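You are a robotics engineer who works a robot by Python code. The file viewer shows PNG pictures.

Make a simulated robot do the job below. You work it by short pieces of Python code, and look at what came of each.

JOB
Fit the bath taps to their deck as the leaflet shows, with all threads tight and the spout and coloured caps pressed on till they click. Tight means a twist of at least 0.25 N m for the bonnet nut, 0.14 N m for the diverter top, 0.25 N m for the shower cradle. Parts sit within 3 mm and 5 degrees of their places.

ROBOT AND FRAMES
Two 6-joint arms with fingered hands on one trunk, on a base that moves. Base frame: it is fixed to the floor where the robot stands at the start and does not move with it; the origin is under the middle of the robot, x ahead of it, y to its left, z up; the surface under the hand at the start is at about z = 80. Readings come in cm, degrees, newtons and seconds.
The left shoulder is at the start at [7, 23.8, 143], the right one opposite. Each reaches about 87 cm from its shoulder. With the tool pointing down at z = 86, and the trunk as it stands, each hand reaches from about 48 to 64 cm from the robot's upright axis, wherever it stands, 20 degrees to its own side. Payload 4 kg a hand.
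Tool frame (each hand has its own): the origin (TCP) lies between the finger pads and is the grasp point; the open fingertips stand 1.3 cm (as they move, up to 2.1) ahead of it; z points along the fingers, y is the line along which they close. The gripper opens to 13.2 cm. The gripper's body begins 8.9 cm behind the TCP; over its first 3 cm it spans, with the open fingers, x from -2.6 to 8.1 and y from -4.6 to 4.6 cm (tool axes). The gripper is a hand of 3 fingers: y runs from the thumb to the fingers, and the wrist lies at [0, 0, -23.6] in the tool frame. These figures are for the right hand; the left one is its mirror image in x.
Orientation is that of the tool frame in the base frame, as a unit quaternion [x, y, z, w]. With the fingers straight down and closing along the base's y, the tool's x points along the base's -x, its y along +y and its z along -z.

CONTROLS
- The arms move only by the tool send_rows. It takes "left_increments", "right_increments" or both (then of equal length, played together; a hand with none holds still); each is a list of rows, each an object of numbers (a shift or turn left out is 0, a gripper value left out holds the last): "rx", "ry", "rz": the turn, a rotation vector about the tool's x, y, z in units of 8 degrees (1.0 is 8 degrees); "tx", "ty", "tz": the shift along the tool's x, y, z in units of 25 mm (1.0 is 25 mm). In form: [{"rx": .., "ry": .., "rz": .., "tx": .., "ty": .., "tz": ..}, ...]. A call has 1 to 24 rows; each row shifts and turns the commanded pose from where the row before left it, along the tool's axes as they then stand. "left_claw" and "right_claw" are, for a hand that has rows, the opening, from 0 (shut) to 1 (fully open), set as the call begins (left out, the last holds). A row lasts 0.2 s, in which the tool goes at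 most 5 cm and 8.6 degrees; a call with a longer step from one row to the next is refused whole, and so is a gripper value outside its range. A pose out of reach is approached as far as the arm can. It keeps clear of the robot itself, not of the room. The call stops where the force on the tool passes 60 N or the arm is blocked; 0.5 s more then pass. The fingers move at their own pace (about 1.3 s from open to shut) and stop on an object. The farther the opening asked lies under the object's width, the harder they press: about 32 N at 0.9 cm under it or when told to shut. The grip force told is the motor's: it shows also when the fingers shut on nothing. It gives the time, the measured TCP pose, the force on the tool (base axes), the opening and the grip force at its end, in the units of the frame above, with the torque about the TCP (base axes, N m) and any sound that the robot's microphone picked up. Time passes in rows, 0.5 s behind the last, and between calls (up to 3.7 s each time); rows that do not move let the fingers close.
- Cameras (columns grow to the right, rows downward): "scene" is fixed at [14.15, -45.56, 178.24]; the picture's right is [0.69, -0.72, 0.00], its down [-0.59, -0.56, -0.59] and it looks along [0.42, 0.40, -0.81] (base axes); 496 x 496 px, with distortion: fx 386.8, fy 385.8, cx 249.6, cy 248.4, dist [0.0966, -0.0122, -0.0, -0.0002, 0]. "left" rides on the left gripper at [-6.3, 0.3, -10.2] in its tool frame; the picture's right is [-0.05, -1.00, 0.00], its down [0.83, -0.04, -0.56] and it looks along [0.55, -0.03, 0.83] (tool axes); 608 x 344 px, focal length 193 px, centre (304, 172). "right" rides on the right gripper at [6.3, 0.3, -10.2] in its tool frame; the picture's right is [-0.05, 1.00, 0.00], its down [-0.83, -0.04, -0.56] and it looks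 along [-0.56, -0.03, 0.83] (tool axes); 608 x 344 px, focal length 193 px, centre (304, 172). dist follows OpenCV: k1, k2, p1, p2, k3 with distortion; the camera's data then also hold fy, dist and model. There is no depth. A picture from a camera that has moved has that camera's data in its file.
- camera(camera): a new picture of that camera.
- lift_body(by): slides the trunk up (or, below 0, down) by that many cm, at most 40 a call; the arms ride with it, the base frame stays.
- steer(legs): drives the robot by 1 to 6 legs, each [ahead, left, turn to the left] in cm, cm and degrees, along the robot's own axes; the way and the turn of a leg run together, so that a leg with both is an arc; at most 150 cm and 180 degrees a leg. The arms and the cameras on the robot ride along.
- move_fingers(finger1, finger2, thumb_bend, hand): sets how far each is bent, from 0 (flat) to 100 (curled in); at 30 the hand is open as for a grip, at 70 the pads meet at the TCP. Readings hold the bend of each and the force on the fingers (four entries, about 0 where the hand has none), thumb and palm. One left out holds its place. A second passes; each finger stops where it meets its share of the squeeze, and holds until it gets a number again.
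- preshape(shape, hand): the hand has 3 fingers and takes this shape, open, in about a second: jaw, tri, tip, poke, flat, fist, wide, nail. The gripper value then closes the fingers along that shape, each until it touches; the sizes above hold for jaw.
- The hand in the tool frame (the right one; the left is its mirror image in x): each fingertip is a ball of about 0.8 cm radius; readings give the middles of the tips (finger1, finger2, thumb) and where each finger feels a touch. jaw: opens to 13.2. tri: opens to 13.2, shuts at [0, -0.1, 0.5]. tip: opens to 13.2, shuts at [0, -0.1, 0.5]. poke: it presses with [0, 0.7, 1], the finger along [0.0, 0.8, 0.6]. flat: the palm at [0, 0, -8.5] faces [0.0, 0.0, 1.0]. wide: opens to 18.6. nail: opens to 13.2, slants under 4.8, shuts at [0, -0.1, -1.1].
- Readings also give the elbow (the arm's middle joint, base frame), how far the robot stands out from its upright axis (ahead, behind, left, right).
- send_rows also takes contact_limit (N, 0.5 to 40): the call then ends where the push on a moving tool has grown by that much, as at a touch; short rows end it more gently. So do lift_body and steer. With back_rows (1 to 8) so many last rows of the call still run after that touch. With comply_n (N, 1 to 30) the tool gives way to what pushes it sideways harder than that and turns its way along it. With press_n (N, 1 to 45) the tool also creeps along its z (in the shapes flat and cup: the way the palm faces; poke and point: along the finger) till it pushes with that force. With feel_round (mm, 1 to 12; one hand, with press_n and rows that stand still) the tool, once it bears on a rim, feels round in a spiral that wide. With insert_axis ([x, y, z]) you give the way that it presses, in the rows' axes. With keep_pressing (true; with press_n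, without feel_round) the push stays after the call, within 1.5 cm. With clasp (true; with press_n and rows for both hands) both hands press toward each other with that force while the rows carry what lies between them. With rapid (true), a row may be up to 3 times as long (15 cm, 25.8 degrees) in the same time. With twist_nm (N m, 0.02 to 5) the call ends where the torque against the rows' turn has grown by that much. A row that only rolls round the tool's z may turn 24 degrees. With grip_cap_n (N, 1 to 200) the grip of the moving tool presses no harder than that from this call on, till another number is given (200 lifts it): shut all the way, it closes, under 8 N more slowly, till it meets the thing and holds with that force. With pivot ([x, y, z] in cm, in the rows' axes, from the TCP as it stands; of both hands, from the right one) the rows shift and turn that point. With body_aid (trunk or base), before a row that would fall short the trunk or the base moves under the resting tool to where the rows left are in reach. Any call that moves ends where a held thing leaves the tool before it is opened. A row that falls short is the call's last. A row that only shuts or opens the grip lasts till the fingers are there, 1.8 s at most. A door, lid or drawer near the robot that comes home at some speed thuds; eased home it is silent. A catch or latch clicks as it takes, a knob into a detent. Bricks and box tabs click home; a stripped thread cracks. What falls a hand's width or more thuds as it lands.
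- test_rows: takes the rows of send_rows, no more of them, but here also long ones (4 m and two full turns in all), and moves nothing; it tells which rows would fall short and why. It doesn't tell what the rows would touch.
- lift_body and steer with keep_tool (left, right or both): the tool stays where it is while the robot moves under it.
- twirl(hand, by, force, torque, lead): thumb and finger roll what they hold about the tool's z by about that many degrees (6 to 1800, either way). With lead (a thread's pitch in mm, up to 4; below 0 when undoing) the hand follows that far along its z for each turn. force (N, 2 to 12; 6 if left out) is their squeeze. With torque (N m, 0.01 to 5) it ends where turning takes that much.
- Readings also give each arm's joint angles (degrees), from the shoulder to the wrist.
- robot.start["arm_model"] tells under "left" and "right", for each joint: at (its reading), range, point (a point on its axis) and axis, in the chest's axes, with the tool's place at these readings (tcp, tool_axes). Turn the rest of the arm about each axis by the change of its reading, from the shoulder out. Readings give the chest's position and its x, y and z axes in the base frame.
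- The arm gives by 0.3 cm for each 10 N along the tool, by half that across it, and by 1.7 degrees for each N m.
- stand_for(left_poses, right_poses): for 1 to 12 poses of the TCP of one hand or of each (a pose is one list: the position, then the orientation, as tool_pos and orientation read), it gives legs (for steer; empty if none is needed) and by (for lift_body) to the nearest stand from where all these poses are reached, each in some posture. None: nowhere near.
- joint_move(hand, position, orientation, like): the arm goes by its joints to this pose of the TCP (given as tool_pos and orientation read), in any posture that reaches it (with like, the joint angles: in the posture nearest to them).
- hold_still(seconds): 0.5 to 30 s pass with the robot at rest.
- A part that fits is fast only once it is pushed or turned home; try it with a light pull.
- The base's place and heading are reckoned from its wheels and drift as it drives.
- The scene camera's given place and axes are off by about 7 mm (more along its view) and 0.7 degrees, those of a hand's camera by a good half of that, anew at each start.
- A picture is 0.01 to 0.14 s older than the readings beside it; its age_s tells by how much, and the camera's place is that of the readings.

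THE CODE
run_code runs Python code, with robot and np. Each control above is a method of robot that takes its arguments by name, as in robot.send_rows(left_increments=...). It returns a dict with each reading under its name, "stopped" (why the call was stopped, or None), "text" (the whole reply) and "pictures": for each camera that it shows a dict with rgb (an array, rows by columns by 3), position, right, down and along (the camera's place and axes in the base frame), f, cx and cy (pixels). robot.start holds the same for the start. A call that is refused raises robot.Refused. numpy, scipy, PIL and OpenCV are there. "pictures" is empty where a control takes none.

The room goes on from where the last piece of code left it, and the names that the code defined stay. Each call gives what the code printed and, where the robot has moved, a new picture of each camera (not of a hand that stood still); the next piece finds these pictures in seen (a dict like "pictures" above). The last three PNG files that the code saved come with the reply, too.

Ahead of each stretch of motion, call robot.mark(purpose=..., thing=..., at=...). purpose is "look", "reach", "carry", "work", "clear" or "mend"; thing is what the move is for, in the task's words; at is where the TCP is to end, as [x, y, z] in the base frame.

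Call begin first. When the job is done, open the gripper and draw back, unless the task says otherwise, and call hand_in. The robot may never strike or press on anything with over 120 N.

Request:
begin()

```text
The code runs in /workdir/runs/start0.
time: 0.0
left_tool_pos: [48.65, 35.0, 102.7]
left_orientation: [0.0, 1.0, -0.001, 0.0]
left_contact_force: [0.7, 0.6, -0.2]
left_moment: [0.0, 0.0, -0.01]
left_gripper_width: 13.18
left_finger_force: 0.1
left_shape: jaw
left_bend: [30.0, 30.0, 30.0]
left_finger forces: [0.0, 0.0, 0.0, 0.1, 0.0, 0.0]
left_fingertips: [[-1.18, 7.38, 0.48], [1.23, 7.41, 0.49], [0.0, -7.5, 0.42]]
left_joint angles: [17.5, 21.8, 0.0, 98.4, 23.1, -115.2, 93.5]
left_elbow: [19.01, 35.82, 115.63]
right_tool_pos: [40.59, -43.12, 102.61]
right_orientation: [0.0, 1.0, 0.0, 0.0]
right_contact_force: [0.6, -0.6, 0.6]
right_moment: [-0.01, 0.04, -0.02]
right_gripper_width: 13.19
right_finger_force: 0.0
right_shape: jaw
right_bend: [30.0, 30.0, 30.0]
right_finger forces: [0.0, 0.1, 0.0, 0.1, 0.1, 0.0]
right_fingertips: [[1.18, 7.36, 0.61], [-1.25, 7.48, 0.5], [-0.02, -7.45, 0.4]]
right_joint angles: [-1.4, 50.9, 0.0, 108.4, 52.0, -100.1, -75.6]
right_elbow: [9.47, -48.65, 122.58]
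trunk travel left (down, up): [-87.5, 6.5]
robot x, y, heading: [-0.04, -0.05, 0.2]
stands out: [57.5, 23.5, 43.4, 56.2]
chest position: [0.41, 0.02, 142.95]
chest axes: [[1.0, 0.0, -0.0021], [0.0, 1.0, 0.0004], [0.0021, -0.0004, 1.0]]
at 0 s; pictures: scene, right, left
```

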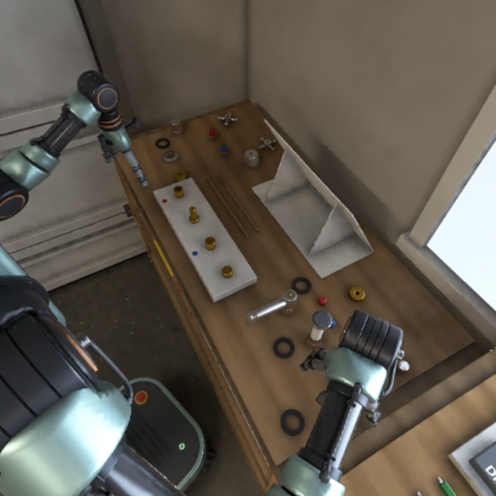

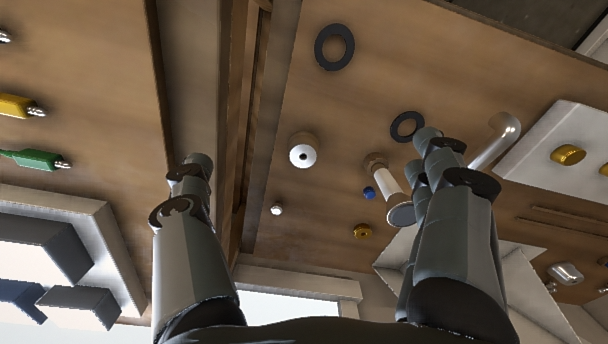

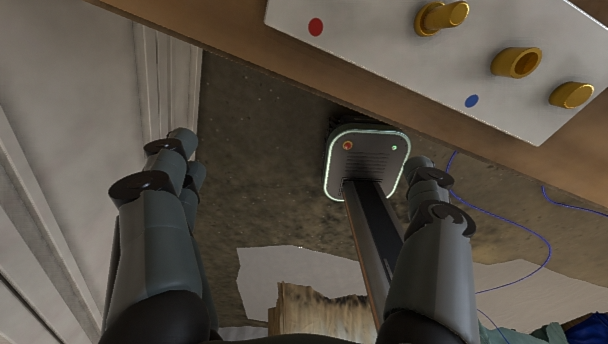

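```python
import numpy as np, cv2
from PIL import Image
s=robot.start
print([k for k in s.keys()])
P=s['pictures']
for k,v in P.items():
    print(k,{a:(b if a!='rgb' else b.shape) for a,b in v.items()})
print(s['arm_model'])
def zoom(rgb,box,sc,name):
    im=Image.fromarray(rgb).crop(box); im=im.resize((im.width*sc,im.height*sc),Image.BICUBIC); im.save(name)
zoom(P['scene']['rgb'],(110,80,310,280),5,'a.png')
zoom(P['scene']['rgb'],(220,240,420,440),5,'b.png')
zoom(P['right']['rgb'],(250,0,608,344),3,'c.png')
```

```text
['stopped', 'text', 'time', 'left_tool_pos', 'left_orientation', 'left_contact_force', 'left_moment', 'left_gripper_width', 'left_finger_force', 'left_shape', 'left_bend', 'left_finger forces', 'left_fingertips', 'left_joint angles', 'left_elbow', 'right_tool_pos', 'right_orientation', 'right_contact_force', 'right_moment', 'right_gripper_width', 'right_finger_force', 'right_shape', 'right_bend', 'right_finger forces', 'right_fingertips', 'right_joint angles', 'right_elbow', 'trunk travel left (down, up)', 'robot x, y, heading', 'stands out', 'chest position', 'chest axes', 'pictures', 'arm_model']
scene {'position': array([ 14.15, -45.56, 178.24]), 'right': array([ 0.6893, -0.7245,  0.    ]), 'down': array([-0.5873, -0.5588, -0.5855]), 'along': array([ 0.4242,  0.4036, -0.8106]), 'f': 386.8, 'cx': 249.6, 'cy': 248.4, 'fy': 385.8, 'dist': array([ 0.0966, -0.0122, -0.    , -0.0002,  0.    ]), 'model': 'radial', 'age_s': 0.02, 'rgb': (496, 496, 3)}
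right {'position': array([ 34.44, -42.82, 112.8 ]), 'right': array([5.100e-02, 9.987e-01, 4.000e-04]), 'down': array([ 0.8317, -0.0427,  0.5536]), 'along': array([ 0.5529, -0.0279, -0.8328]), 'f': 192.9, 'cx': 304.0, 'cy': 172.0, 'age_s': 0.021, 'rgb': (344, 608, 3)}
left {'position': array([ 55.05,  35.42, 112.91]), 'right': array([ 5.060e-02, -9.988e-01,  2.000e-04]), 'down': array([-0.8307, -0.042 ,  0.5552]), 'along': array([-0.5545, -0.0283, -0.8317]), 'f': 192.9, 'cx': 304.0, 'cy': 172.0, 'age_s': 0.036, 'rgb': (344, 608, 3)}
{'left': {'at': [17.51, 21.83, 0.0, 98.44, 23.11, -115.22, 93.46], 'range': [[-66.0, 170.0], [-23.0, 147.0], [0.0, 0.0], [2.0, 144.0], [-164.0, 164.0], [-115.0, 115.0], [-172.0, 172.0]], 'point': [[6.71, 16.85, 0.05], [6.71, 23.83, 0.05], [9.41, 27.4, -8.46], [18.57, 35.74, -27.41], [28.92, 36.29, -25.56], [48.26, 35.12, -16.34], [48.28, 35.12, -21.84]], 'axis': [[0.0, -1.0, 0.0004], [0.953, 0.0001, 0.3029], [0.0, 0.0, 0.0], [0.1127, -0.9284, -0.3541], [-0.9014, 0.0544, -0.4295], [-0.0604, -0.9982, 0.0004], [-0.0037, 0.0006, 1.0]], 'slides': [False, False, False, False, False, False, False], 'tcp': [48.34, 35.11, -39.98], 'tool_axes': [[-1.0, 0.0001, -0.0037], [0.0001, 1.0, -0.0006], [0.0037, -0.0006, -1.0]]}, 'right': {'at': [-1.41, 50.87, 0.0, 108.45, 51.97, -100.1, -75.56], 'range': [[-66.0, 170.0], [-23.0, 147.0], [0.0, 0.0], [2.0, 144.0], [-164.0, 164.0], [-115.0, 115.0], [-172.0, 172.0]], 'point': [[6.71, -16.73, 0.06], [6.71, -23.71, 0.07], [6.57, -31.17, -6.0], [9.24, -48.58, -20.21], [19.77, -48.3, -20.23], [40.21, -43.04, -16.4], [40.22, -43.04, -21.9]], 'axis': [[0.0, -1.0, 0.0004], [-0.9997, 0.0, 0.0225], [0.0, 0.0, 0.0], [0.0174, -0.6308, 0.7758], [0.9529, 0.2455, 0.1782], [0.2493, -0.9684, 0.0011], [0.0031, -0.0004, -1.0]], 'slides':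 [False, False, False, False, False, False, False], 'tcp': [40.28, -43.05, -40.04], 'tool_axes': [[-1.0, 0.0, -0.0031], [0.0001, 1.0, -0.0004], [0.0031, -0.0004, -1.0]]}}
at 0 s; pictures: a.png, b.png, c.png
```

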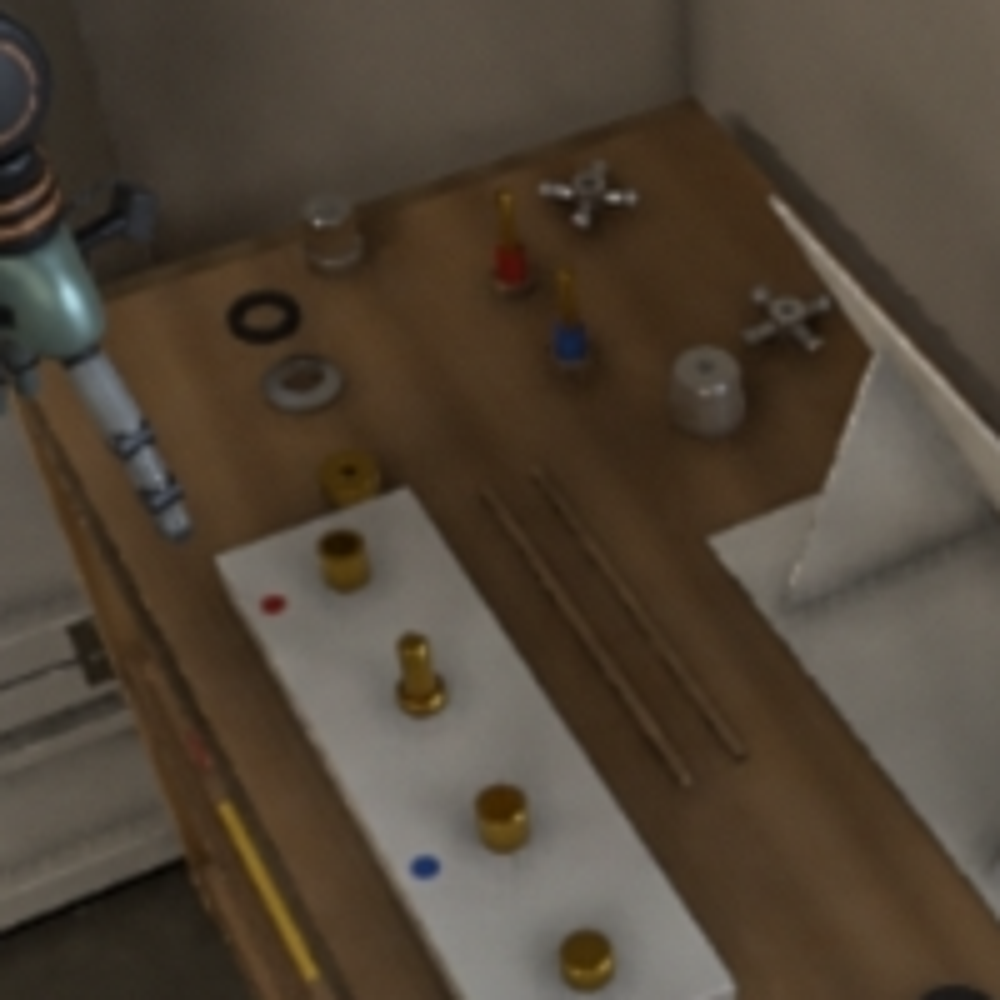

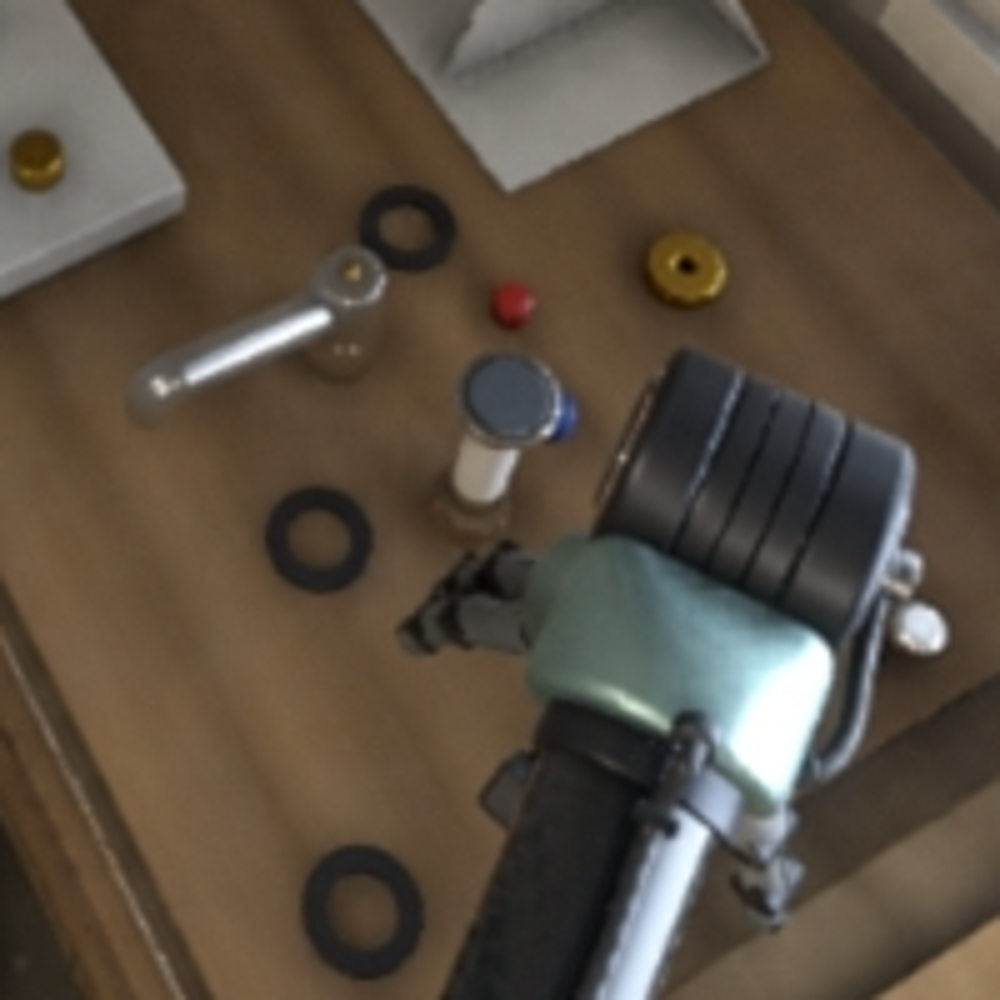

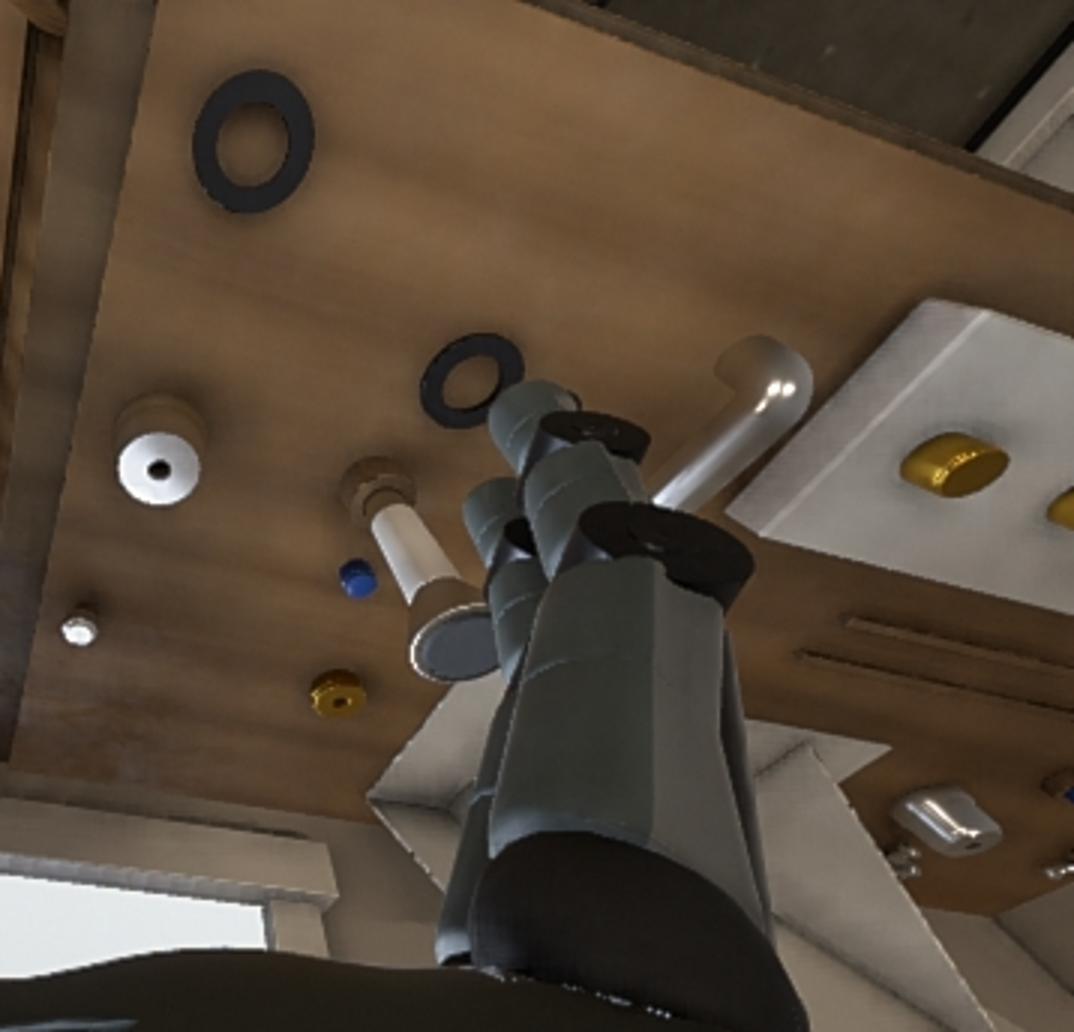

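```python
def proj(cam,X):
    X=np.atleast_2d(np.array(X,float)); d=X-cam['position']
    z=d@cam['along']; x=d@cam['right']/z; y=d@cam['down']/z
    if 'dist' in cam and cam['dist'] is not None:
        k1,k2,p1,p2,k3=cam['dist']; r2=x*x+y*y; f=1+k1*r2+k2*r2*r2+k3*r2**3
        x,y=x*f+2*p1*x*y+p2*(r2+2*x*x), y*f+p1*(r2+2*y*y)+2*p2*x*y
    u=cam['cx']+cam['f']*x; v=cam['cy']+cam.get('fy',cam['f'])*y
    u=np.where(z>0,u,-1e4); v=np.where(z>0,v,-1e4)
    return np.stack([u,v],-1)
def ray(cam,u,v):
    x=(u-cam['cx'])/cam['f']; y=(v-cam['cy'])/cam.get('fy',cam['f'])
    if 'dist' in cam and cam['dist'] is not None:
        k1,k2,p1,p2,k3=cam['dist']; x0,y0=x,y
        for i in range(20):
            r2=x*x+y*y; f=1+k1*r2+k2*r2*r2+k3*r2**3
            x=(x0-2*p1*x*y-p2*(r2+2*x*x))/f; y=(y0-p1*(r2+2*y*y)-2*p2*x*y)/f
    d=cam['along']+x*cam['right']+y*cam['down']
    return d/np.linalg.norm(d)
def onz(cam,u,v,z):
    d=ray(cam,u,v); t=(z-cam['position'][2])/d[2]; return cam['position']+t*d
def tri(obs):
    A=np.zeros((3,3));b=np.zeros(3)
    for cam,u,v in obs:
        d=ray(cam,u,v); M=np.eye(3)-np.outer(d,d); A+=M;b+=M@cam['position']
    X=np.linalg.solve(A,b)
    res=[np.linalg.norm(np.cross(X-cam['position'],ray(cam,u,v))) for cam,u,v in obs]
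    return X,res
def top(cam,z,xr,yr,pp,name=None,grid=5):
    # image: up = +x, left = +y
    H=int((xr[1]-xr[0])*pp);W=int((yr[1]-yr[0])*pp)
    xs=xr[1]-(np.arange(H)+.5)/pp; ys=yr[1]-(np.arange(W)+.5)/pp
    XX,YY=np.meshgrid(xs,ys,indexing='ij')
    uv=proj(cam,np.stack([XX.ravel(),YY.ravel(),np.full(XX.size,z)],1)).reshape(H,W,2).astype(np.float32)
    im=cv2.remap(cam['rgb'],uv[...,0],uv[...,1],cv2.INTER_CUBIC)
    im=np.ascontiguousarray(im)
    if grid:
        for x in np.arange(np.ceil(xr[0]/grid)*grid,xr[1],grid):
            r=int((xr[1]-x)*pp); cv2.line(im,(0,r),(8,r),(0,255,0),1); cv2.putText(im,'%g'%x,(10,r+4),0,0.4,(0,255,0),1)
            for y in np.arange(np.ceil(yr[0]/grid)*grid,yr[1],grid):
                c=int((yr[1]-y)*pp); cv2.circle(im,(c,r),1,(0,255,0),-1)
        for y in np.arange(np.ceil(yr[0]/grid)*grid,yr[1],grid):
            c=int((yr[1]-y)*pp); cv2.putText(im,'%g'%y,(c-10,12),0,0.4,(0,255,0),1)
    if name: Image.fromarray(im).save(name)
    return im
top(P['scene'],80,(15,115),(-65,70),9,'a.png')
top(P['right'],80,(15,115),(-65,70),9,'b.png')
print(tri([(P['scene'],292.5,422.3),(P['right'],334.5,47)]))
print(tri([(P['scene'],283.8,347.8),(P['right'],407.3,127)]))
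print(tri([(P['scene'],322,277.8),(P['right'],373,265)]))
print(tri([(P['scene'],373.3,251.5),(P['right'],373,265)]))
print(tri([(P['scene'],164.7,200.8),(P['left'],316,27)]))
print(tri([(P['scene'],195,253.5),(P['left'],472,101)]))
```

```text
(array([ 35.00595734, -38.95155555,  84.88159365]), [np.float64(0.1792667596949519), np.float64(0.17926675969495623)])
(array([ 47.7787509 , -25.49113656,  80.56276022]), [np.float64(0.37059963400430807), np.float64(0.3705996340043114)])
(array([ 64.27892664, -28.37354723,  95.29605276]), [np.float64(4.775367094433911), np.float64(4.775367094433895)])
(array([ 91.05843477, -24.97582488,  79.88411209]), [np.float64(0.13192500735917104), np.float64(0.13192500735916568)])
(array([57.15153714, 33.89689017, 85.30741097]), [np.float64(0.5336313440857463), np.float64(0.533631344085743)])
(array([50.01509366, 11.37306289, 84.99609319]), [np.float64(0.5381731384025031), np.float64(0.5381731384025091)])
at 0 s; pictures: a.png, b.png
```

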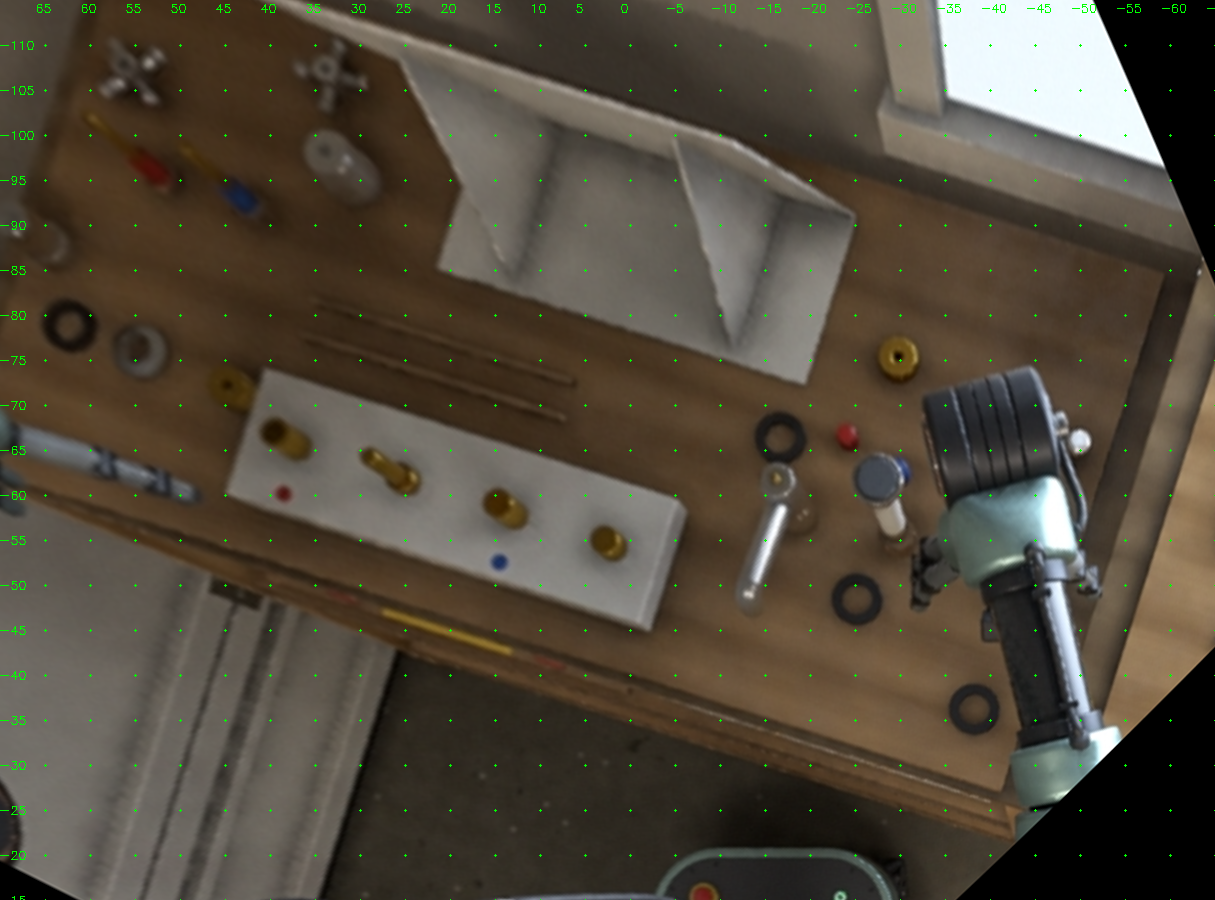

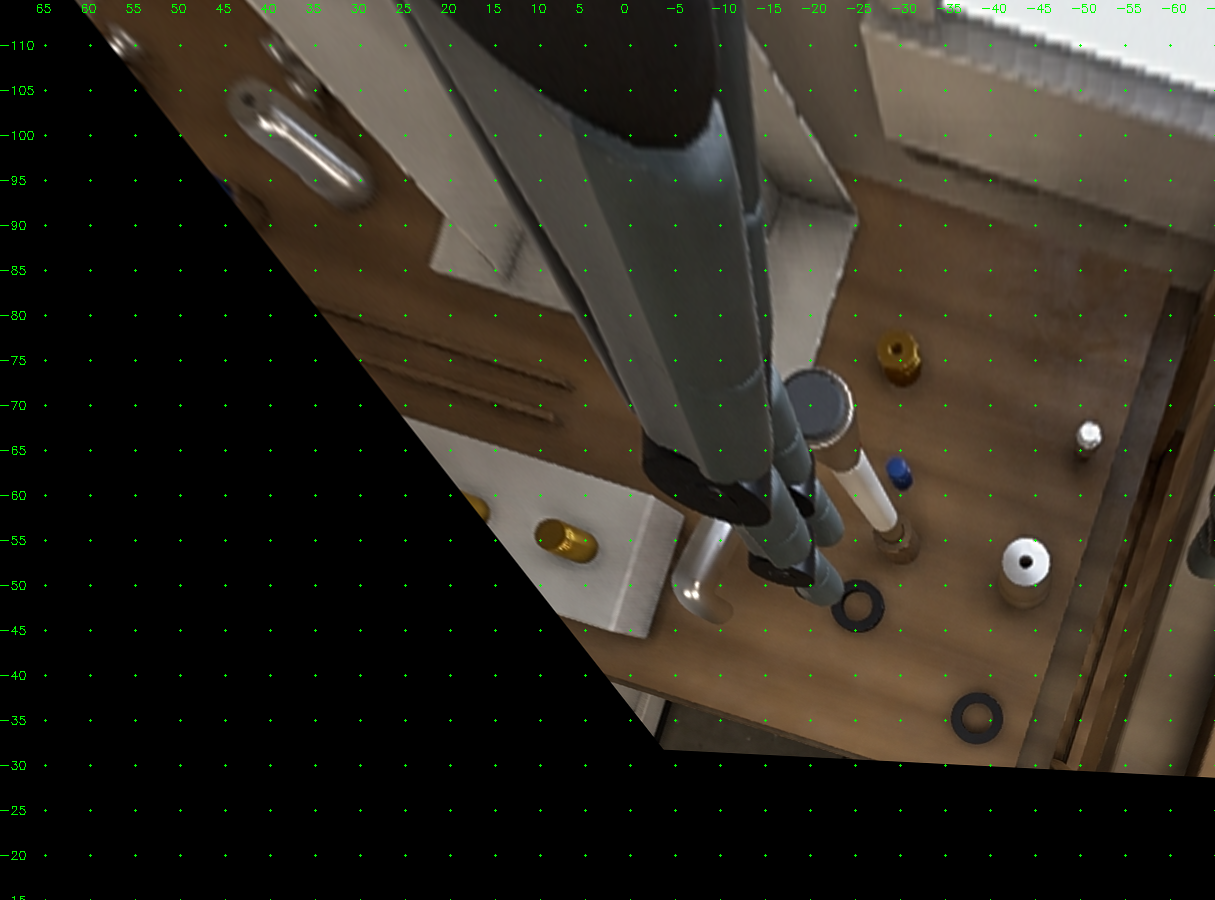

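```python
def zoom(rgb,box,sc,name,gam=1.0):
    a=(255*(rgb/255.)**gam).astype(np.uint8)
    im=Image.fromarray(a).crop(box); im=im.resize((int(im.width*sc),int(im.height*sc)),Image.BICUBIC); im.save(name)
zoom(P['scene']['rgb'],(0,0,496,496),2.5,'a.png',0.6)
zoom(P['left']['rgb'],(0,0,608,344),2.5,'b.png',0.6)
zoom(P['right']['rgb'],(0,0,608,344),2.5,'c.png',0.6)
print(s['text'])
```

```text
time: 0.0
left_tool_pos: [48.65, 35.0, 102.7]
left_orientation: [0.0, 1.0, -0.001, 0.0]
left_contact_force: [0.7, 0.6, -0.2]
left_moment: [0.0, 0.0, -0.01]
left_gripper_width: 13.18
left_finger_force: 0.1
left_shape: jaw
left_bend: [30.0, 30.0, 30.0]
left_finger forces: [0.0, 0.0, 0.0, 0.1, 0.0, 0.0]
left_fingertips: [[-1.18, 7.38, 0.48], [1.23, 7.41, 0.49], [0.0, -7.5, 0.42]]
left_joint angles: [17.5, 21.8, 0.0, 98.4, 23.1, -115.2, 93.5]
left_elbow: [19.01, 35.82, 115.63]
right_tool_pos: [40.59, -43.12, 102.61]
right_orientation: [0.0, 1.0, 0.0, 0.0]
right_contact_force: [0.6, -0.6, 0.6]
right_moment: [-0.01, 0.04, -0.02]
right_gripper_width: 13.19
right_finger_force: 0.0
right_shape: jaw
right_bend: [30.0, 30.0, 30.0]
right_finger forces: [0.0, 0.1, 0.0, 0.1, 0.1, 0.0]
right_fingertips: [[1.18, 7.36, 0.61], [-1.25, 7.48, 0.5], [-0.02, -7.45, 0.4]]
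right_joint angles: [-1.4, 50.9, 0.0, 108.4, 52.0, -100.1, -75.6]
right_elbow: [9.47, -48.65, 122.58]
trunk travel left (down, up): [-87.5, 6.5]
robot x, y, heading: [-0.04, -0.05, 0.2]
stands out: [57.5, 23.5, 43.4, 56.2]
chest position: [0.41, 0.02, 142.95]
chest axes: [[1.0, 0.0, -0.0021], [0.0, 1.0, 0.0004], [0.0021, -0.0004, 1.0]]
at 0 s; pictures: a.png, b.png, c.png
```

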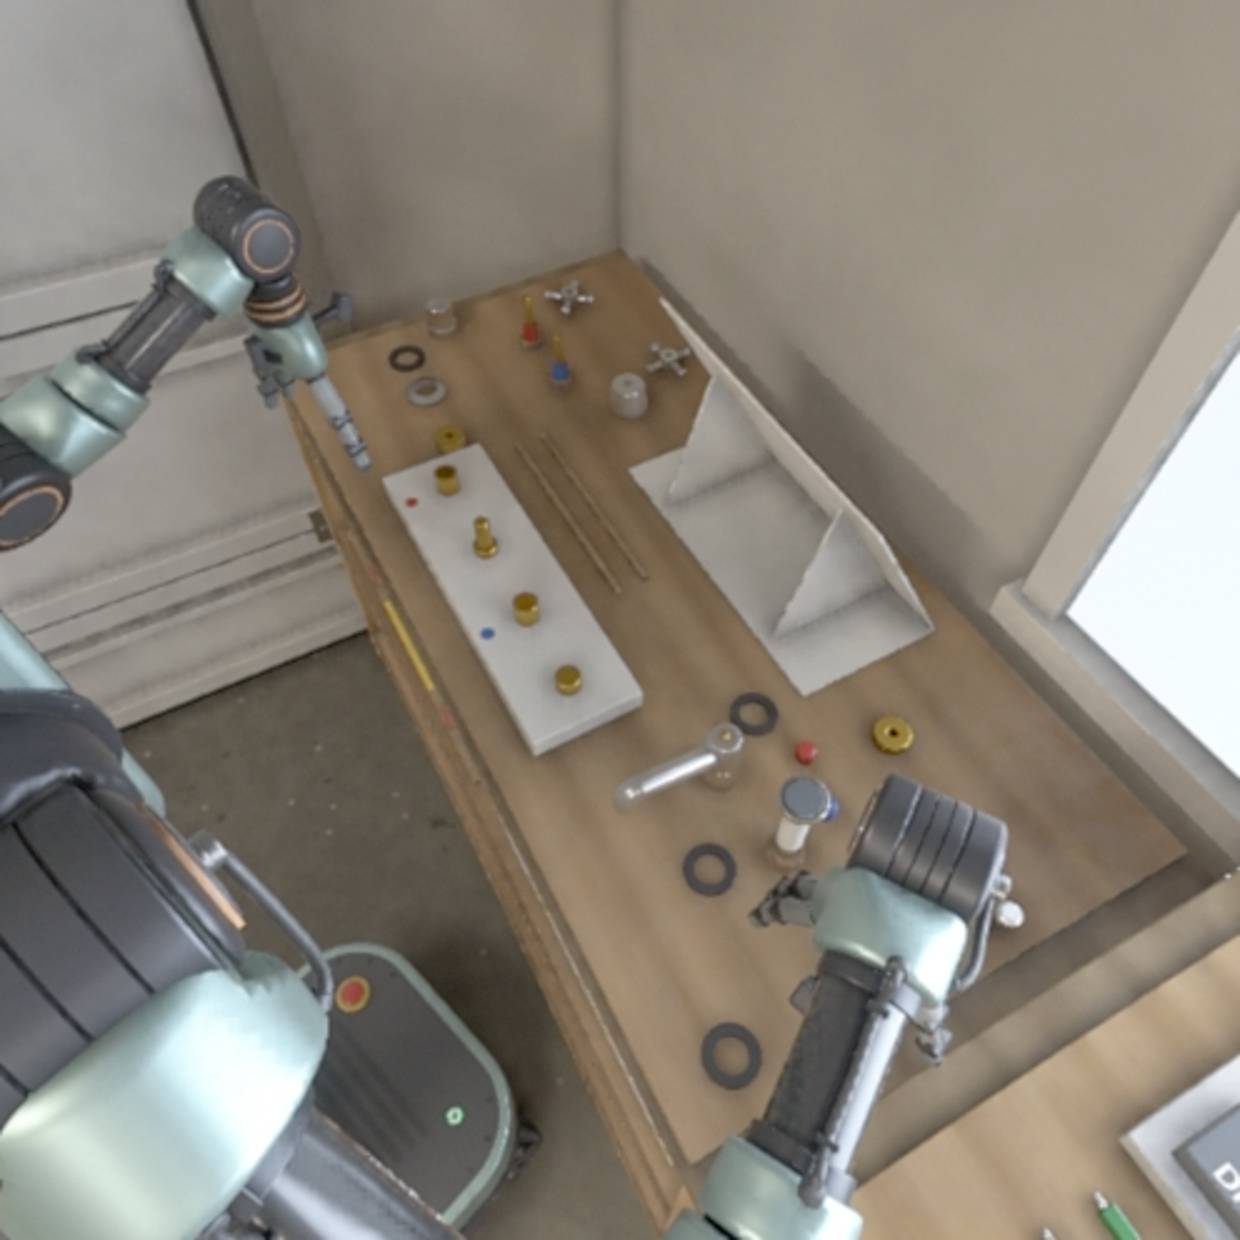

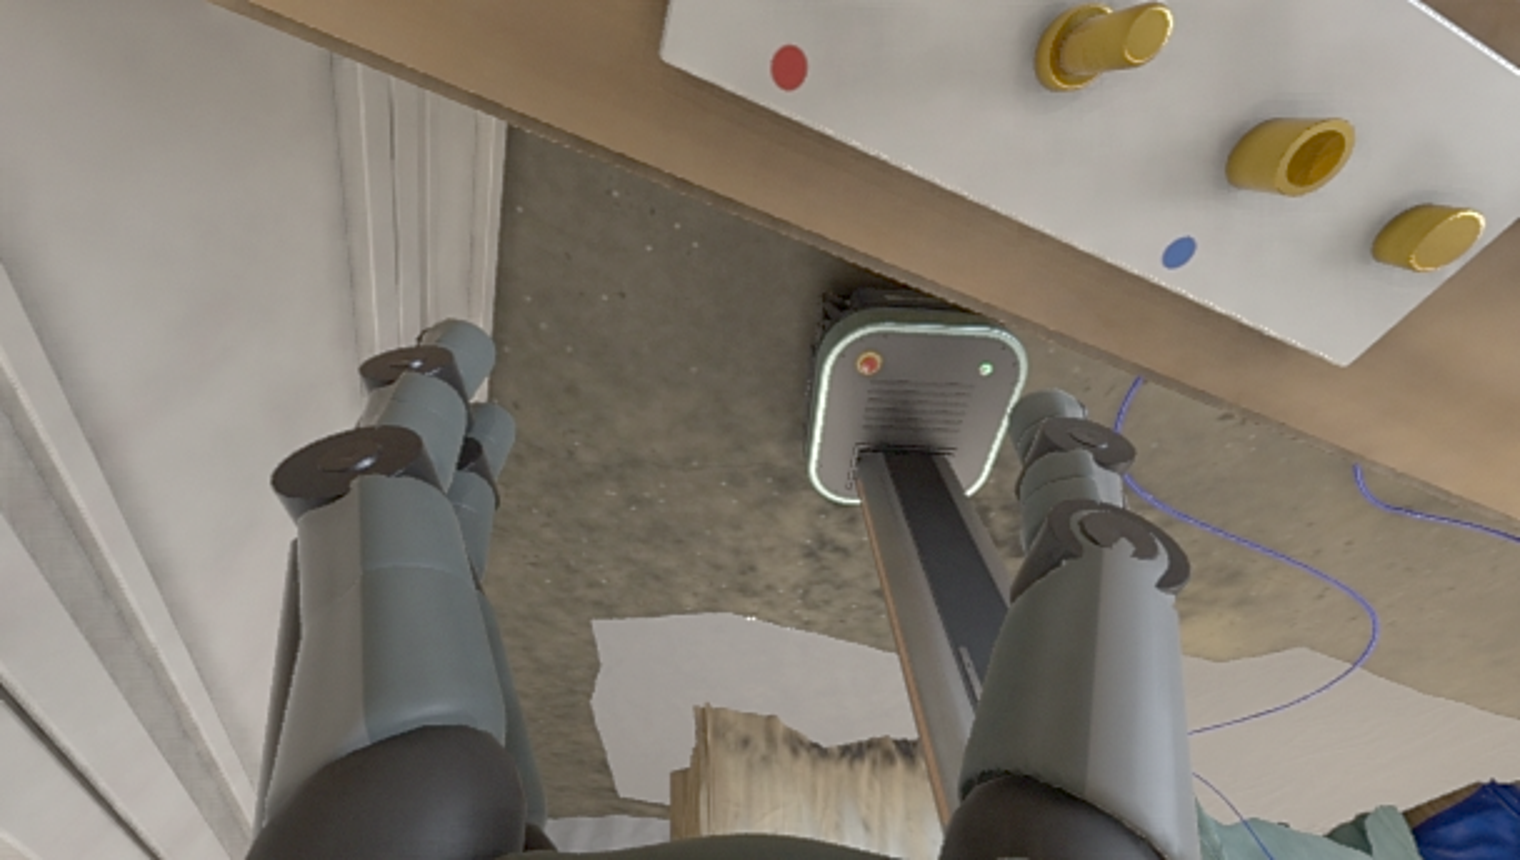

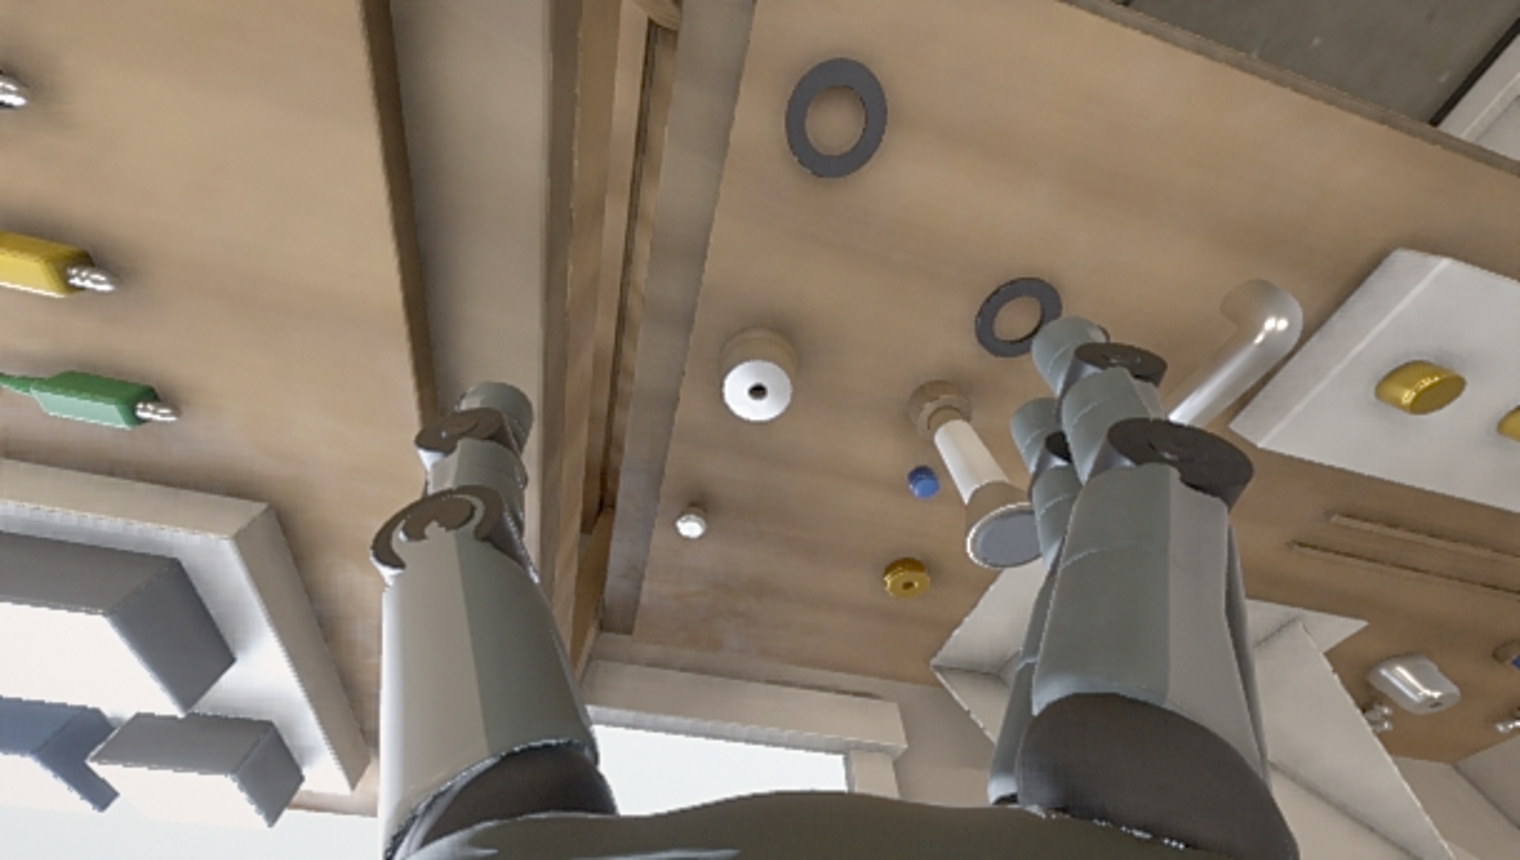

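```python
from scipy.spatial.transform import Rotation as Rot
from scipy.optimize import least_squares
np.set_printoptions(precision=2,suppress=True,linewidth=160)
sc=P['scene']
a=onz(sc,213.8,300,82); b=onz(sc,153.5,192,82); print('deck near edge',a,b,np.degrees(np.arctan2(*(b-a)[:2])),np.linalg.norm(b-a))
a=onz(sc,322,277.8,80); b=onz(sc,251.8,188,80); print('stand',a,b,np.degrees(np.arctan2(*(b-a)[:2])),np.linalg.norm(b-a))
a=onz(sc,277,464,80); b=onz(sc,116,160,80); print('table',a,b,np.degrees(np.arctan2(*(b-a)[:2])),np.linalg.norm(b-a))
TH=np.radians(-17.2)
RT=Rot.from_euler('z',TH).as_matrix()
def T(p): return np.array(p,float)@RT      # base -> table frame
def B(p): return np.array(p,float)@RT.T    # table -> base
for n,(u,v,z) in dict(farleftcorner=(249,100,80),farright=(474,341,80),nearright=(277,464,80),nearleft=(116,160,80),wallfloor1=(50,291,0),wallfloor2=(146,253,0),
   stand1=(322,277.8,80),stand2=(373.3,251.5,80),stand3=(251.8,188,80),washerA=(292.5,422.3,80),washerB=(283.8,347.8,80),washerC=(301.5,285.5,80),washerD=(162.8,143.3,80),
   rosette=(170.6,156.8,80.5),nutL=(180,175,82),cradle=(176.5,129,80),red=(212,136,80),blue=(224,152,80),h1=(228,119,81),h2=(267,143,81),shroudL=(251.5,161,80),
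   spout=(288,309,80),redcap=(322.5,301,81),nutR=(357,294,81.5),shower=(315,343,80),hot=(179,193.5,82),spig=(194,219,82),cold=(210.3,245.5,82),stud=(227.3,273,82)).items():
    print(n,T(onz(sc,u,v,z)))
print('base front', [onz(sc,u,v,25) for u,v in [(150,378),(203,440)]])
print('column', [onz(P['left'],u/2.5,v/2.5,25) for u,v in [(860,455),(950,455),(925,325),(850,500)]])
print(tri([(sc,141,397.5),(P['left'],869/2.5,363/2.5)]),tri([(sc,182,446),(P['left'],986/2.5,369/2.5)]))
AM=s['arm_model']
def fk(side,q,full=False):
    m=AM[side]; R=np.eye(3); t=np.zeros(3); pts=[]
    for i in range(7):
        p=np.array(m['point'][i]); pts.append(R@p+t)
        if i==2: continue
        ax=np.array(m['axis'][i]); ax=ax/np.linalg.norm(ax)
        Ri=Rot.from_rotvec(ax*np.radians(q[i]-m['at'][i])).as_matrix()
        t=R@(p-Ri@p)+t; R=R@Ri
    pos=R@np.array(m['tcp'])+t; Rt=R@np.array(m['tool_axes']).T
    return (pos,Rt,pts) if full else (pos,Rt)
def ik(side,pos,R,q0,chest=(0.41,0.02,142.95),head=0.):
    Rc=Rot.from_euler('z',head,degrees=True).as_matrix()
    p=Rc.T@(np.array(pos)-np.array(chest)); Rl=Rc.T@R
    idx=[0,1,3,4,5,6]; rg=np.array(AM[side]['range'])[idx]
    def f(x):
        q=np.zeros(7); q[idx]=x; pp,RR=fk(side,q)
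        return np.r_[pp-p,20*Rot.from_matrix(RR@Rl.T).as_rotvec()]
    x0=np.clip(np.array(q0,float)[idx],rg[:,0]+.1,rg[:,1]-.1)
    r=least_squares(f,x0,bounds=(rg[:,0],rg[:,1]),xtol=1e-6,ftol=1e-6,max_nfev=60)
    q=np.zeros(7); q[idx]=r.x
    return q,np.linalg.norm(r.fun)
for sd in ['left','right']:
    p,R,pts=fk(sd,s[sd+'_joint angles'],True); print(p,np.linalg.norm(pts[3]-pts[1]),np.linalg.norm(pts[5]-pts[3]))
```

```text
deck near edge [44.71 -2.68 82.  ] [59.17 42.4  82.  ] 17.784342182723975 47.34336058760049
stand [ 72.53 -19.58  80.  ] [85.16 20.93 80.  ] 17.31274838787046 42.44251856310846
table [ 27.42 -41.22  80.  ] [60.82 66.78 80.  ] 17.18438609419916 113.05411338566122
farleftcorner [99.58 90.92 80.  ]
farright [ 97.96 -31.8   80.  ]
nearright [ 38.38 -31.27  80.  ]
nearleft [38.35 81.78 80.  ]
wallfloor1 [-13.02  99.51   0.  ]
wallfloor2 [37.69 98.56  0.  ]
stand1 [75.08  2.74 80.  ]
stand2 [94.38  2.92 80.  ]
stand3 [75.16 45.18 80.  ]
washerA [ 45.9  -26.02  80.  ]
washerB [53.71 -9.97 80.  ]
washerC [68.33  3.48 80.  ]
washerD [56.92 82.5  80.  ]
rosette [56.39 73.42 80.5 ]
nutL [55.13 61.31 82.  ]
cradle [64.94 87.96 80.  ]
red [75.4 77.4 80. ]
blue [75.25 66.81 80.  ]
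h1 [85.21 82.58 81.  ]
h2 [91.47 62.27 81.  ]
shroudL [81.91 57.38 80.  ]
spout [60.77 -1.02 80.  ]
redcap [70.24 -4.   81.  ]
nutR [79.78 -7.03 81.5 ]
shower [ 61.63 -12.84  80.  ]
hot [51.25 53.21 82.  ]
spig [50.96 40.4  82.  ]
cold [50.9  28.21 82.  ]
stud [50.87 16.74 82.  ]
base front [array([22.62, 15.86, 25.  ]), array([ 22.28, -15.09,  25.  ])]
column [array([-9.23,  9.41, 25.  ]), array([ -8.2 , -11.01,  25.  ]), array([22.16,  2.11, 25.  ]), array([-22.86,   9.58,  25.  ])]
(array([15.49, 11.86, 27.75]), [np.float64(0.5741657435643774), np.float64(0.5741657435643767)]) (array([ 15.43, -11.32,  27.67]), [np.float64(0.6914933395266929), np.float64(0.6914933395266953)])
[ 48.34  35.09 -40.01] 32.19564100930436 31.692671091906544
[ 40.28 -43.08 -40.04] 32.19000155327738 31.691459896185307
at 0 s; pictures: none, as the robot has not moved
```

```python
import time
Rdown=Rot.from_quat([0,1,0,0]).as_matrix()
def Rz(d): return Rot.from_euler('z',d,degrees=True).as_matrix()
t0=time.time()
for dz in [64,55,45,35]:
    print('chest over TCP',dz)
    for x in range(76,15,-5):
        row=''
        q=np.array(s['right_joint angles'])
        for y in range(30,-81,-10):
            best=None
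            for q0 in [q,[20,30,0,90,20,-100,-90]]:
                qq,e=ik('right',[x,y,0],Rdown,q0,chest=(0.41,0,dz))
                if best is None or e<best[1]: best=(qq,e)
                if e<0.05: break
            if best[1]<0.05: q=best[0]; row+=' %4d'%best[0][5]
            else: row+='    .'
        print('%3d'%x,row)
print('   ',''.join(' %4d'%y for y in range(30,-81,-10)))
print(time.time()-t0)
```

```text
chest over TCP 64
 76     .    .    .    .    .    .    .    .    .    .    .    .
 71     .    .    .    .    .    .    .    .    .    .    .    .
 66     .    .    .    .    .    .    .    .    .    .    .    .
 61     .    .    .    .    .    .    .    .    .    .    .    .
 56     .    .    .    .    .  -61  -59    .    .    .    .    .
 51     .    .    .    .  -70  -73  -73  -68    .    .    .    .
 46     .    .    .    .  -74  -77  -77  -73  -66    .    .    .
 41     .    .    .    .  -76  -79  -79  -75  -69    .    .    .
 36     .    .    .    .  -76  -79  -79  -74  -68  -62    .    .
 31     .    .    .    .    .  -78  -77  -72  -65  -60    .    .
 26     .    .    .    .    .  -76  -75  -68  -60  -56    .    .
 21     .    .    .    .    .  -72  -71  -62  -53  -50  -53    .
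 16     .    .    .    .    .  -67  -65  -56  -46  -42  -50    .
chest over TCP 55
 76     .    .    .    .    .    .    .    .    .    .    .    .
 71     .    .    .    .    .    .    .    .    .    .    .    .
 66     .    .    .    .    .    .    .    .    .    .    .    .
 61     .    .    .    .  -66  -77  -76    .    .    .    .    .
 56     .    .    .    .  -83  -87  -86  -82  -68    .    .    .
 51     .    .    .    .  -88  -92  -91  -87  -81    .    .    .
 46     .    .    .    .  -91  -94  -94  -89  -83  -75    .    .
 41     .    .    .    .    .  -96  -95  -89  -81  -76    .    .
 36     .    .    .    .    .  -95  -94  -86  -77  -72  -69    .
 31     .    .    .    .    .  -94  -92  -80  -68  -64  -67    .
 26     .    .    .    .    .  -90  -88  -73  -55  -51  -60    .
 21     .    .    .    .    .  -85  -83  -63  -34  -24  -49    .
 16     .    .    .    .    .  -79  -76  -52    .    .  -37    .
chest over TCP 45
 76     .    .    .    .    .    .    .    .    .    .    .    .
 71     .    .    .    .    .    .    .    .    .    .    .    .
 66     .    .    .    .    .  -86  -85    .    .    .    .    .
 61     .    .    .    .  -95  -98  -97  -93  -80    .    .    .
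 56     .    .    .    . -101 -105 -104 -100  -93    .    .    .
 51     .    .    .    . -105 -109 -108 -103  -97  -88    .    .
 46     .    .    .    .    . -112 -111 -104  -96  -90    .    .
 41     .    .    .    .    . -113 -112 -101  -89  -84  -83    .
 36     .    .    .    .    . -113 -111  -93  -75  -70  -78    .
 31     .    .    .    .    . -111 -107  -77    .    .  -61    .
 26     .    .    .    .    . -107 -100    .    .    .    .  -74
 21     .    .    .    .    .    .  -90    .    .    .    .  -65
 16     .    .    .    .    .    .    .    .    .    .    .    .
chest over TCP 35
 76     .    .    .    .    .    .    .    .    .    .    .    .
 71     .    .    .    .    .    .    .    .    .    .    .    .
 66     .    .    .    . -100 -104 -103  -98    .    .    .    .
 61     .    .    .    . -110 -113 -113 -109 -101    .    .    .
 56     .    .    .    .    .    .    .    . -108  -97    .    .
 51     .    .    .    .    .    .    .    . -110 -103    .    .
 46     .    .    .    .    .    .    .    . -106 -100  -96    .
 41     .    .    .    .    .    .    . -110  -91  -87  -93    .
 36     .    .    .    .    .    .    .  -86    .    .    .    .
 31     .    .    .    .    .    .    .    .    .    .    .  -86
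 26     .    .    .    .    .    .    .    .    .    .    .    .
 21     .    .    .    .    .    .    .    .    .    .    .    .
 16     .    .    .    .    .    .    .    .    .    .    .    .
       30   20   10    0  -10  -20  -30  -40  -50  -60  -70  -80
65.66745328903198
at 0 s; pictures: none, as the robot has not moved
```

```python
r0=P['right']
for n,o in dict(green=[(sc,439.5,478),(r0,69,165)],tray=[(sc,449,456),(r0,95,214)],tray2=[(sc,449,456),(r0,107,202)],showertop=[(sc,322,319.5),(r0,404,215)],
    divtop=[(sc,404,366),(r0,276.5,209.5)],nutR=[(sc,357.3,293),(r0,363,234)],stud=[(sc,227.3,270.5),(P['left'],579,94.5)],
    cold=[(sc,210.2,240.6),(P['left'],527,63)],spig=[(sc,192.8,209),(P['left'],459,13)],shroudL=[(sc,251.2,153.5),(r0,573,281)]).items():
    X,res=tri(o); print(n,T(X),np.round(res,2))
# fast kinematics
AX={sd:[np.array(a)/max(np.linalg.norm(a),1e-9) for a in AM[sd]['axis']] for sd in AM}
PT={sd:np.array(AM[sd]['point']) for sd in AM}
def rodr(a,t):
    K=np.array([[0,-a[2],a[1]],[a[2],0,-a[0]],[-a[1],a[0],0]]); return np.eye(3)+np.sin(t)*K+(1-np.cos(t))*K@K
IDX=[0,1,3,4,5,6]
def fkj(sd,q):
    m=AM[sd]; R=np.eye(3); t=np.zeros(3); ps=[];as_=[]
    for i in IDX:
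        p=PT[sd][i]; ps.append(R@p+t); as_.append(R@AX[sd][i])
        Ri=rodr(AX[sd][i],np.radians(q[i]-m['at'][i])); t=R@(p-Ri@p)+t; R=R@Ri
    pos=R@np.array(m['tcp'])+t; Rt=R@np.array(m['tool_axes']).T
    ps=np.array(ps);as_=np.array(as_)
    J=np.vstack([np.cross(as_,pos-ps).T,20*as_.T])
    return pos,Rt,J,ps
def ik2(sd,p,Rl,q0,n=40):
    rg=np.array(AM[sd]['range']); q=np.clip(np.array(q0,float),rg[:,0],rg[:,1])
    for it in range(n):
        pos,Rt,J,ps=fkj(sd,q)
        e=np.r_[p-pos,20*cv2.Rodrigues(Rl@Rt.T)[0].ravel()]
        en=np.linalg.norm(e)
        if en<0.02: break
        dq=np.degrees(J.T@np.linalg.solve(J@J.T+(0.5+0.3*en)*np.eye(6),e))
        m=np.abs(dq).max()
        if m>20: dq*=20/m
        q[IDX]+=dq; q=np.clip(q,rg[:,0],rg[:,1])
    return q,en
def ikT(sd,pT,RTt,stand,q0=None):
    # pose in the table frame; stand=(f,l,heading rel. table,chest z)
    Rc=Rz(stand[2]); ch=np.array([stand[0],stand[1],stand[3]])+Rc@np.array([0.41,0,0])
    p=Rc.T@(np.array(pT,float)-ch); Rl=Rc.T@RTt
    seeds=([q0] if q0 is not None else [])+[[20,30,0,80,20,-90,j] for j in (90,-90,0)]
    best=None
    for qs in seeds:
        q,e=ik2(sd,p,Rl,qs)
        if best is None or e<best[1]: best=(q,e)
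        if e<0.05: break
    return best
def Ry(d): return Rot.from_euler('y',d,degrees=True).as_matrix()
def Rx(d): return Rot.from_euler('x',d,degrees=True).as_matrix()
def ori(yaw=0,tilt=0,tdir=0):
    # table frame: tool down, rolled by yaw about up; fingers tilted by tilt toward direction tdir
    return Rz(tdir)@Ry(-tilt)@Rz(-tdir)@Rz(yaw)@Rdown
print(ori(0,20)[:,2])
for st in [(9,32,-35,143),(9,32,-35,133),(9,30,-40,138)]:
  for p,al in [((88,24,110),15),((90,24,104),10),((91,24,100),10),((91,24,100),15),((91,30,100),10),((91,16,100),15)]:
    print(st,p,al,ikT('left',p,ori(0,al),st))
```

```text
green [ 59.17 -47.77  98.95] [0.43 0.43]
tray [ 62.86 -45.96 100.28] [0.08 0.08]
tray2 [ 63.38 -46.26  98.58] [0.37 0.37]
showertop [ 61.36 -12.57  93.95] [0.16 0.16]
divtop [ 76.71 -28.86  81.86] [0.22 0.22]
nutR [80.11 -6.78 81.4 ] [0. 0.]
stud [49.63 14.7  86.63] [0.46 0.46]
cold [49.62 25.6  87.87] [0.55 0.55]
spig [49.76 37.42 89.99] [0.53 0.53]
shroudL [80.96 56.32 84.64] [0.19 0.19]
[ 0.34  0.   -0.94]
(9, 32, -35, 143) (88, 24, 110) 15 (array([ 51.95,  12.54,   0.  ,  54.93,   1.15, -94.1 , 116.18]), np.float64(0.000265587730134509))
(9, 32, -35, 143) (90, 24, 104) 10 (array([ 69.8 ,  12.45,   0.  ,  10.73,   0.24, -71.78, 113.57]), np.float64(0.060521009243105925))
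(9, 32, -35, 143) (91, 24, 100) 10 (array([ 70.83,  12.23,   0.  ,   2.  ,   0.25, -63.23, 112.79]), np.float64(2.0890935719248582))
(9, 32, -35, 143) (91, 24, 100) 15 (array([ 68.38,  11.76,   0.  ,   5.35,  -2.1 , -60.25, 115.21]), np.float64(0.4102927523451863))
(9, 32, -35, 143) (91, 30, 100) 10 (array([ 65.39,  17.53,   0.  ,  10.73,   4.12, -67.56, 108.31]), np.float64(0.12994630219086734))
(9, 32, -35, 143) (91, 16, 100) 15 (array([ 70.69,   5.43,   0.  ,   2.72,  -5.91, -58.63, 121.65]), np.float64(3.428316006843055))
(9, 32, -35, 133) (88, 24, 110) 15 (array([  59.78,   12.97,    0.  ,   58.99,    0.29, -105.82,  114.61]), np.float64(0.0014883595173457633))
(9, 32, -35, 133) (90, 24, 104) 10 (array([ 65.82,  13.41,   0.  ,  36.57,   1.49, -93.87, 113.37]), np.float64(0.0008104514672732392))
(9, 32, -35, 133) (91, 24, 100) 10 (array([ 70.6 ,  13.18,   0.  ,  20.08,   0.43, -82.03, 112.85]), np.float64(0.006079121220696451))
(9, 32, -35, 133) (91, 24, 100) 15 (array([ 60.16,  13.02,   0.  ,  39.37,   0.25, -86.56, 114.42]), np.float64(0.009121232060826254))
(9, 32, -35, 133) (91, 30, 100) 10 (array([ 59.04,  19.36,   0.  ,  40.65,   6.53, -91.67, 109.75]), np.float64(0.004181821768726651))
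(9, 32, -35, 133) (91, 16, 100) 15 (array([ 69.77,   5.79,   0.  ,  22.  ,  -5.28, -78.13, 119.83]), np.float64(1.4480086140045585))
(9, 30, -40, 138) (88, 24, 110) 15 (array([  47.93,   23.39,    0.  ,   68.52,    9.63, -104.74,  117.65]), np.float64(0.018472176678863417))
(9, 30, -40, 138) (90, 24, 104) 10 (array([ 53.17,  22.37,   0.  ,  48.51,   9.3 , -94.45, 114.3 ]), np.float64(0.0005354353995660924))
(9, 30, -40, 138) (91, 24, 100) 10 (array([ 55.52,  21.52,   0.  ,  37.14,   8.08, -85.35, 112.94]), np.float64(0.0038297046875798097))
(9, 30, -40, 138) (91, 24, 100) 15 (array([ 48.74,  21.63,   0.  ,  48.5 ,   7.74, -85.57, 115.39]), np.float64(0.019793817975669415))
(9, 30, -40, 138) (91, 30, 100) 10 (array([ 47.65,  28.25,   0.  ,  47.89,  15.15, -89.42, 110.99]), np.float64(0.014095777550136175))
(9, 30, -40, 138) (91, 16, 100) 15 (array([ 63.84,  13.21,   0.  ,  23.21,  -1.46, -74.55, 118.97]), np.float64(0.012621661975699808))
at 0 s; pictures: none, as the robot has not moved
```

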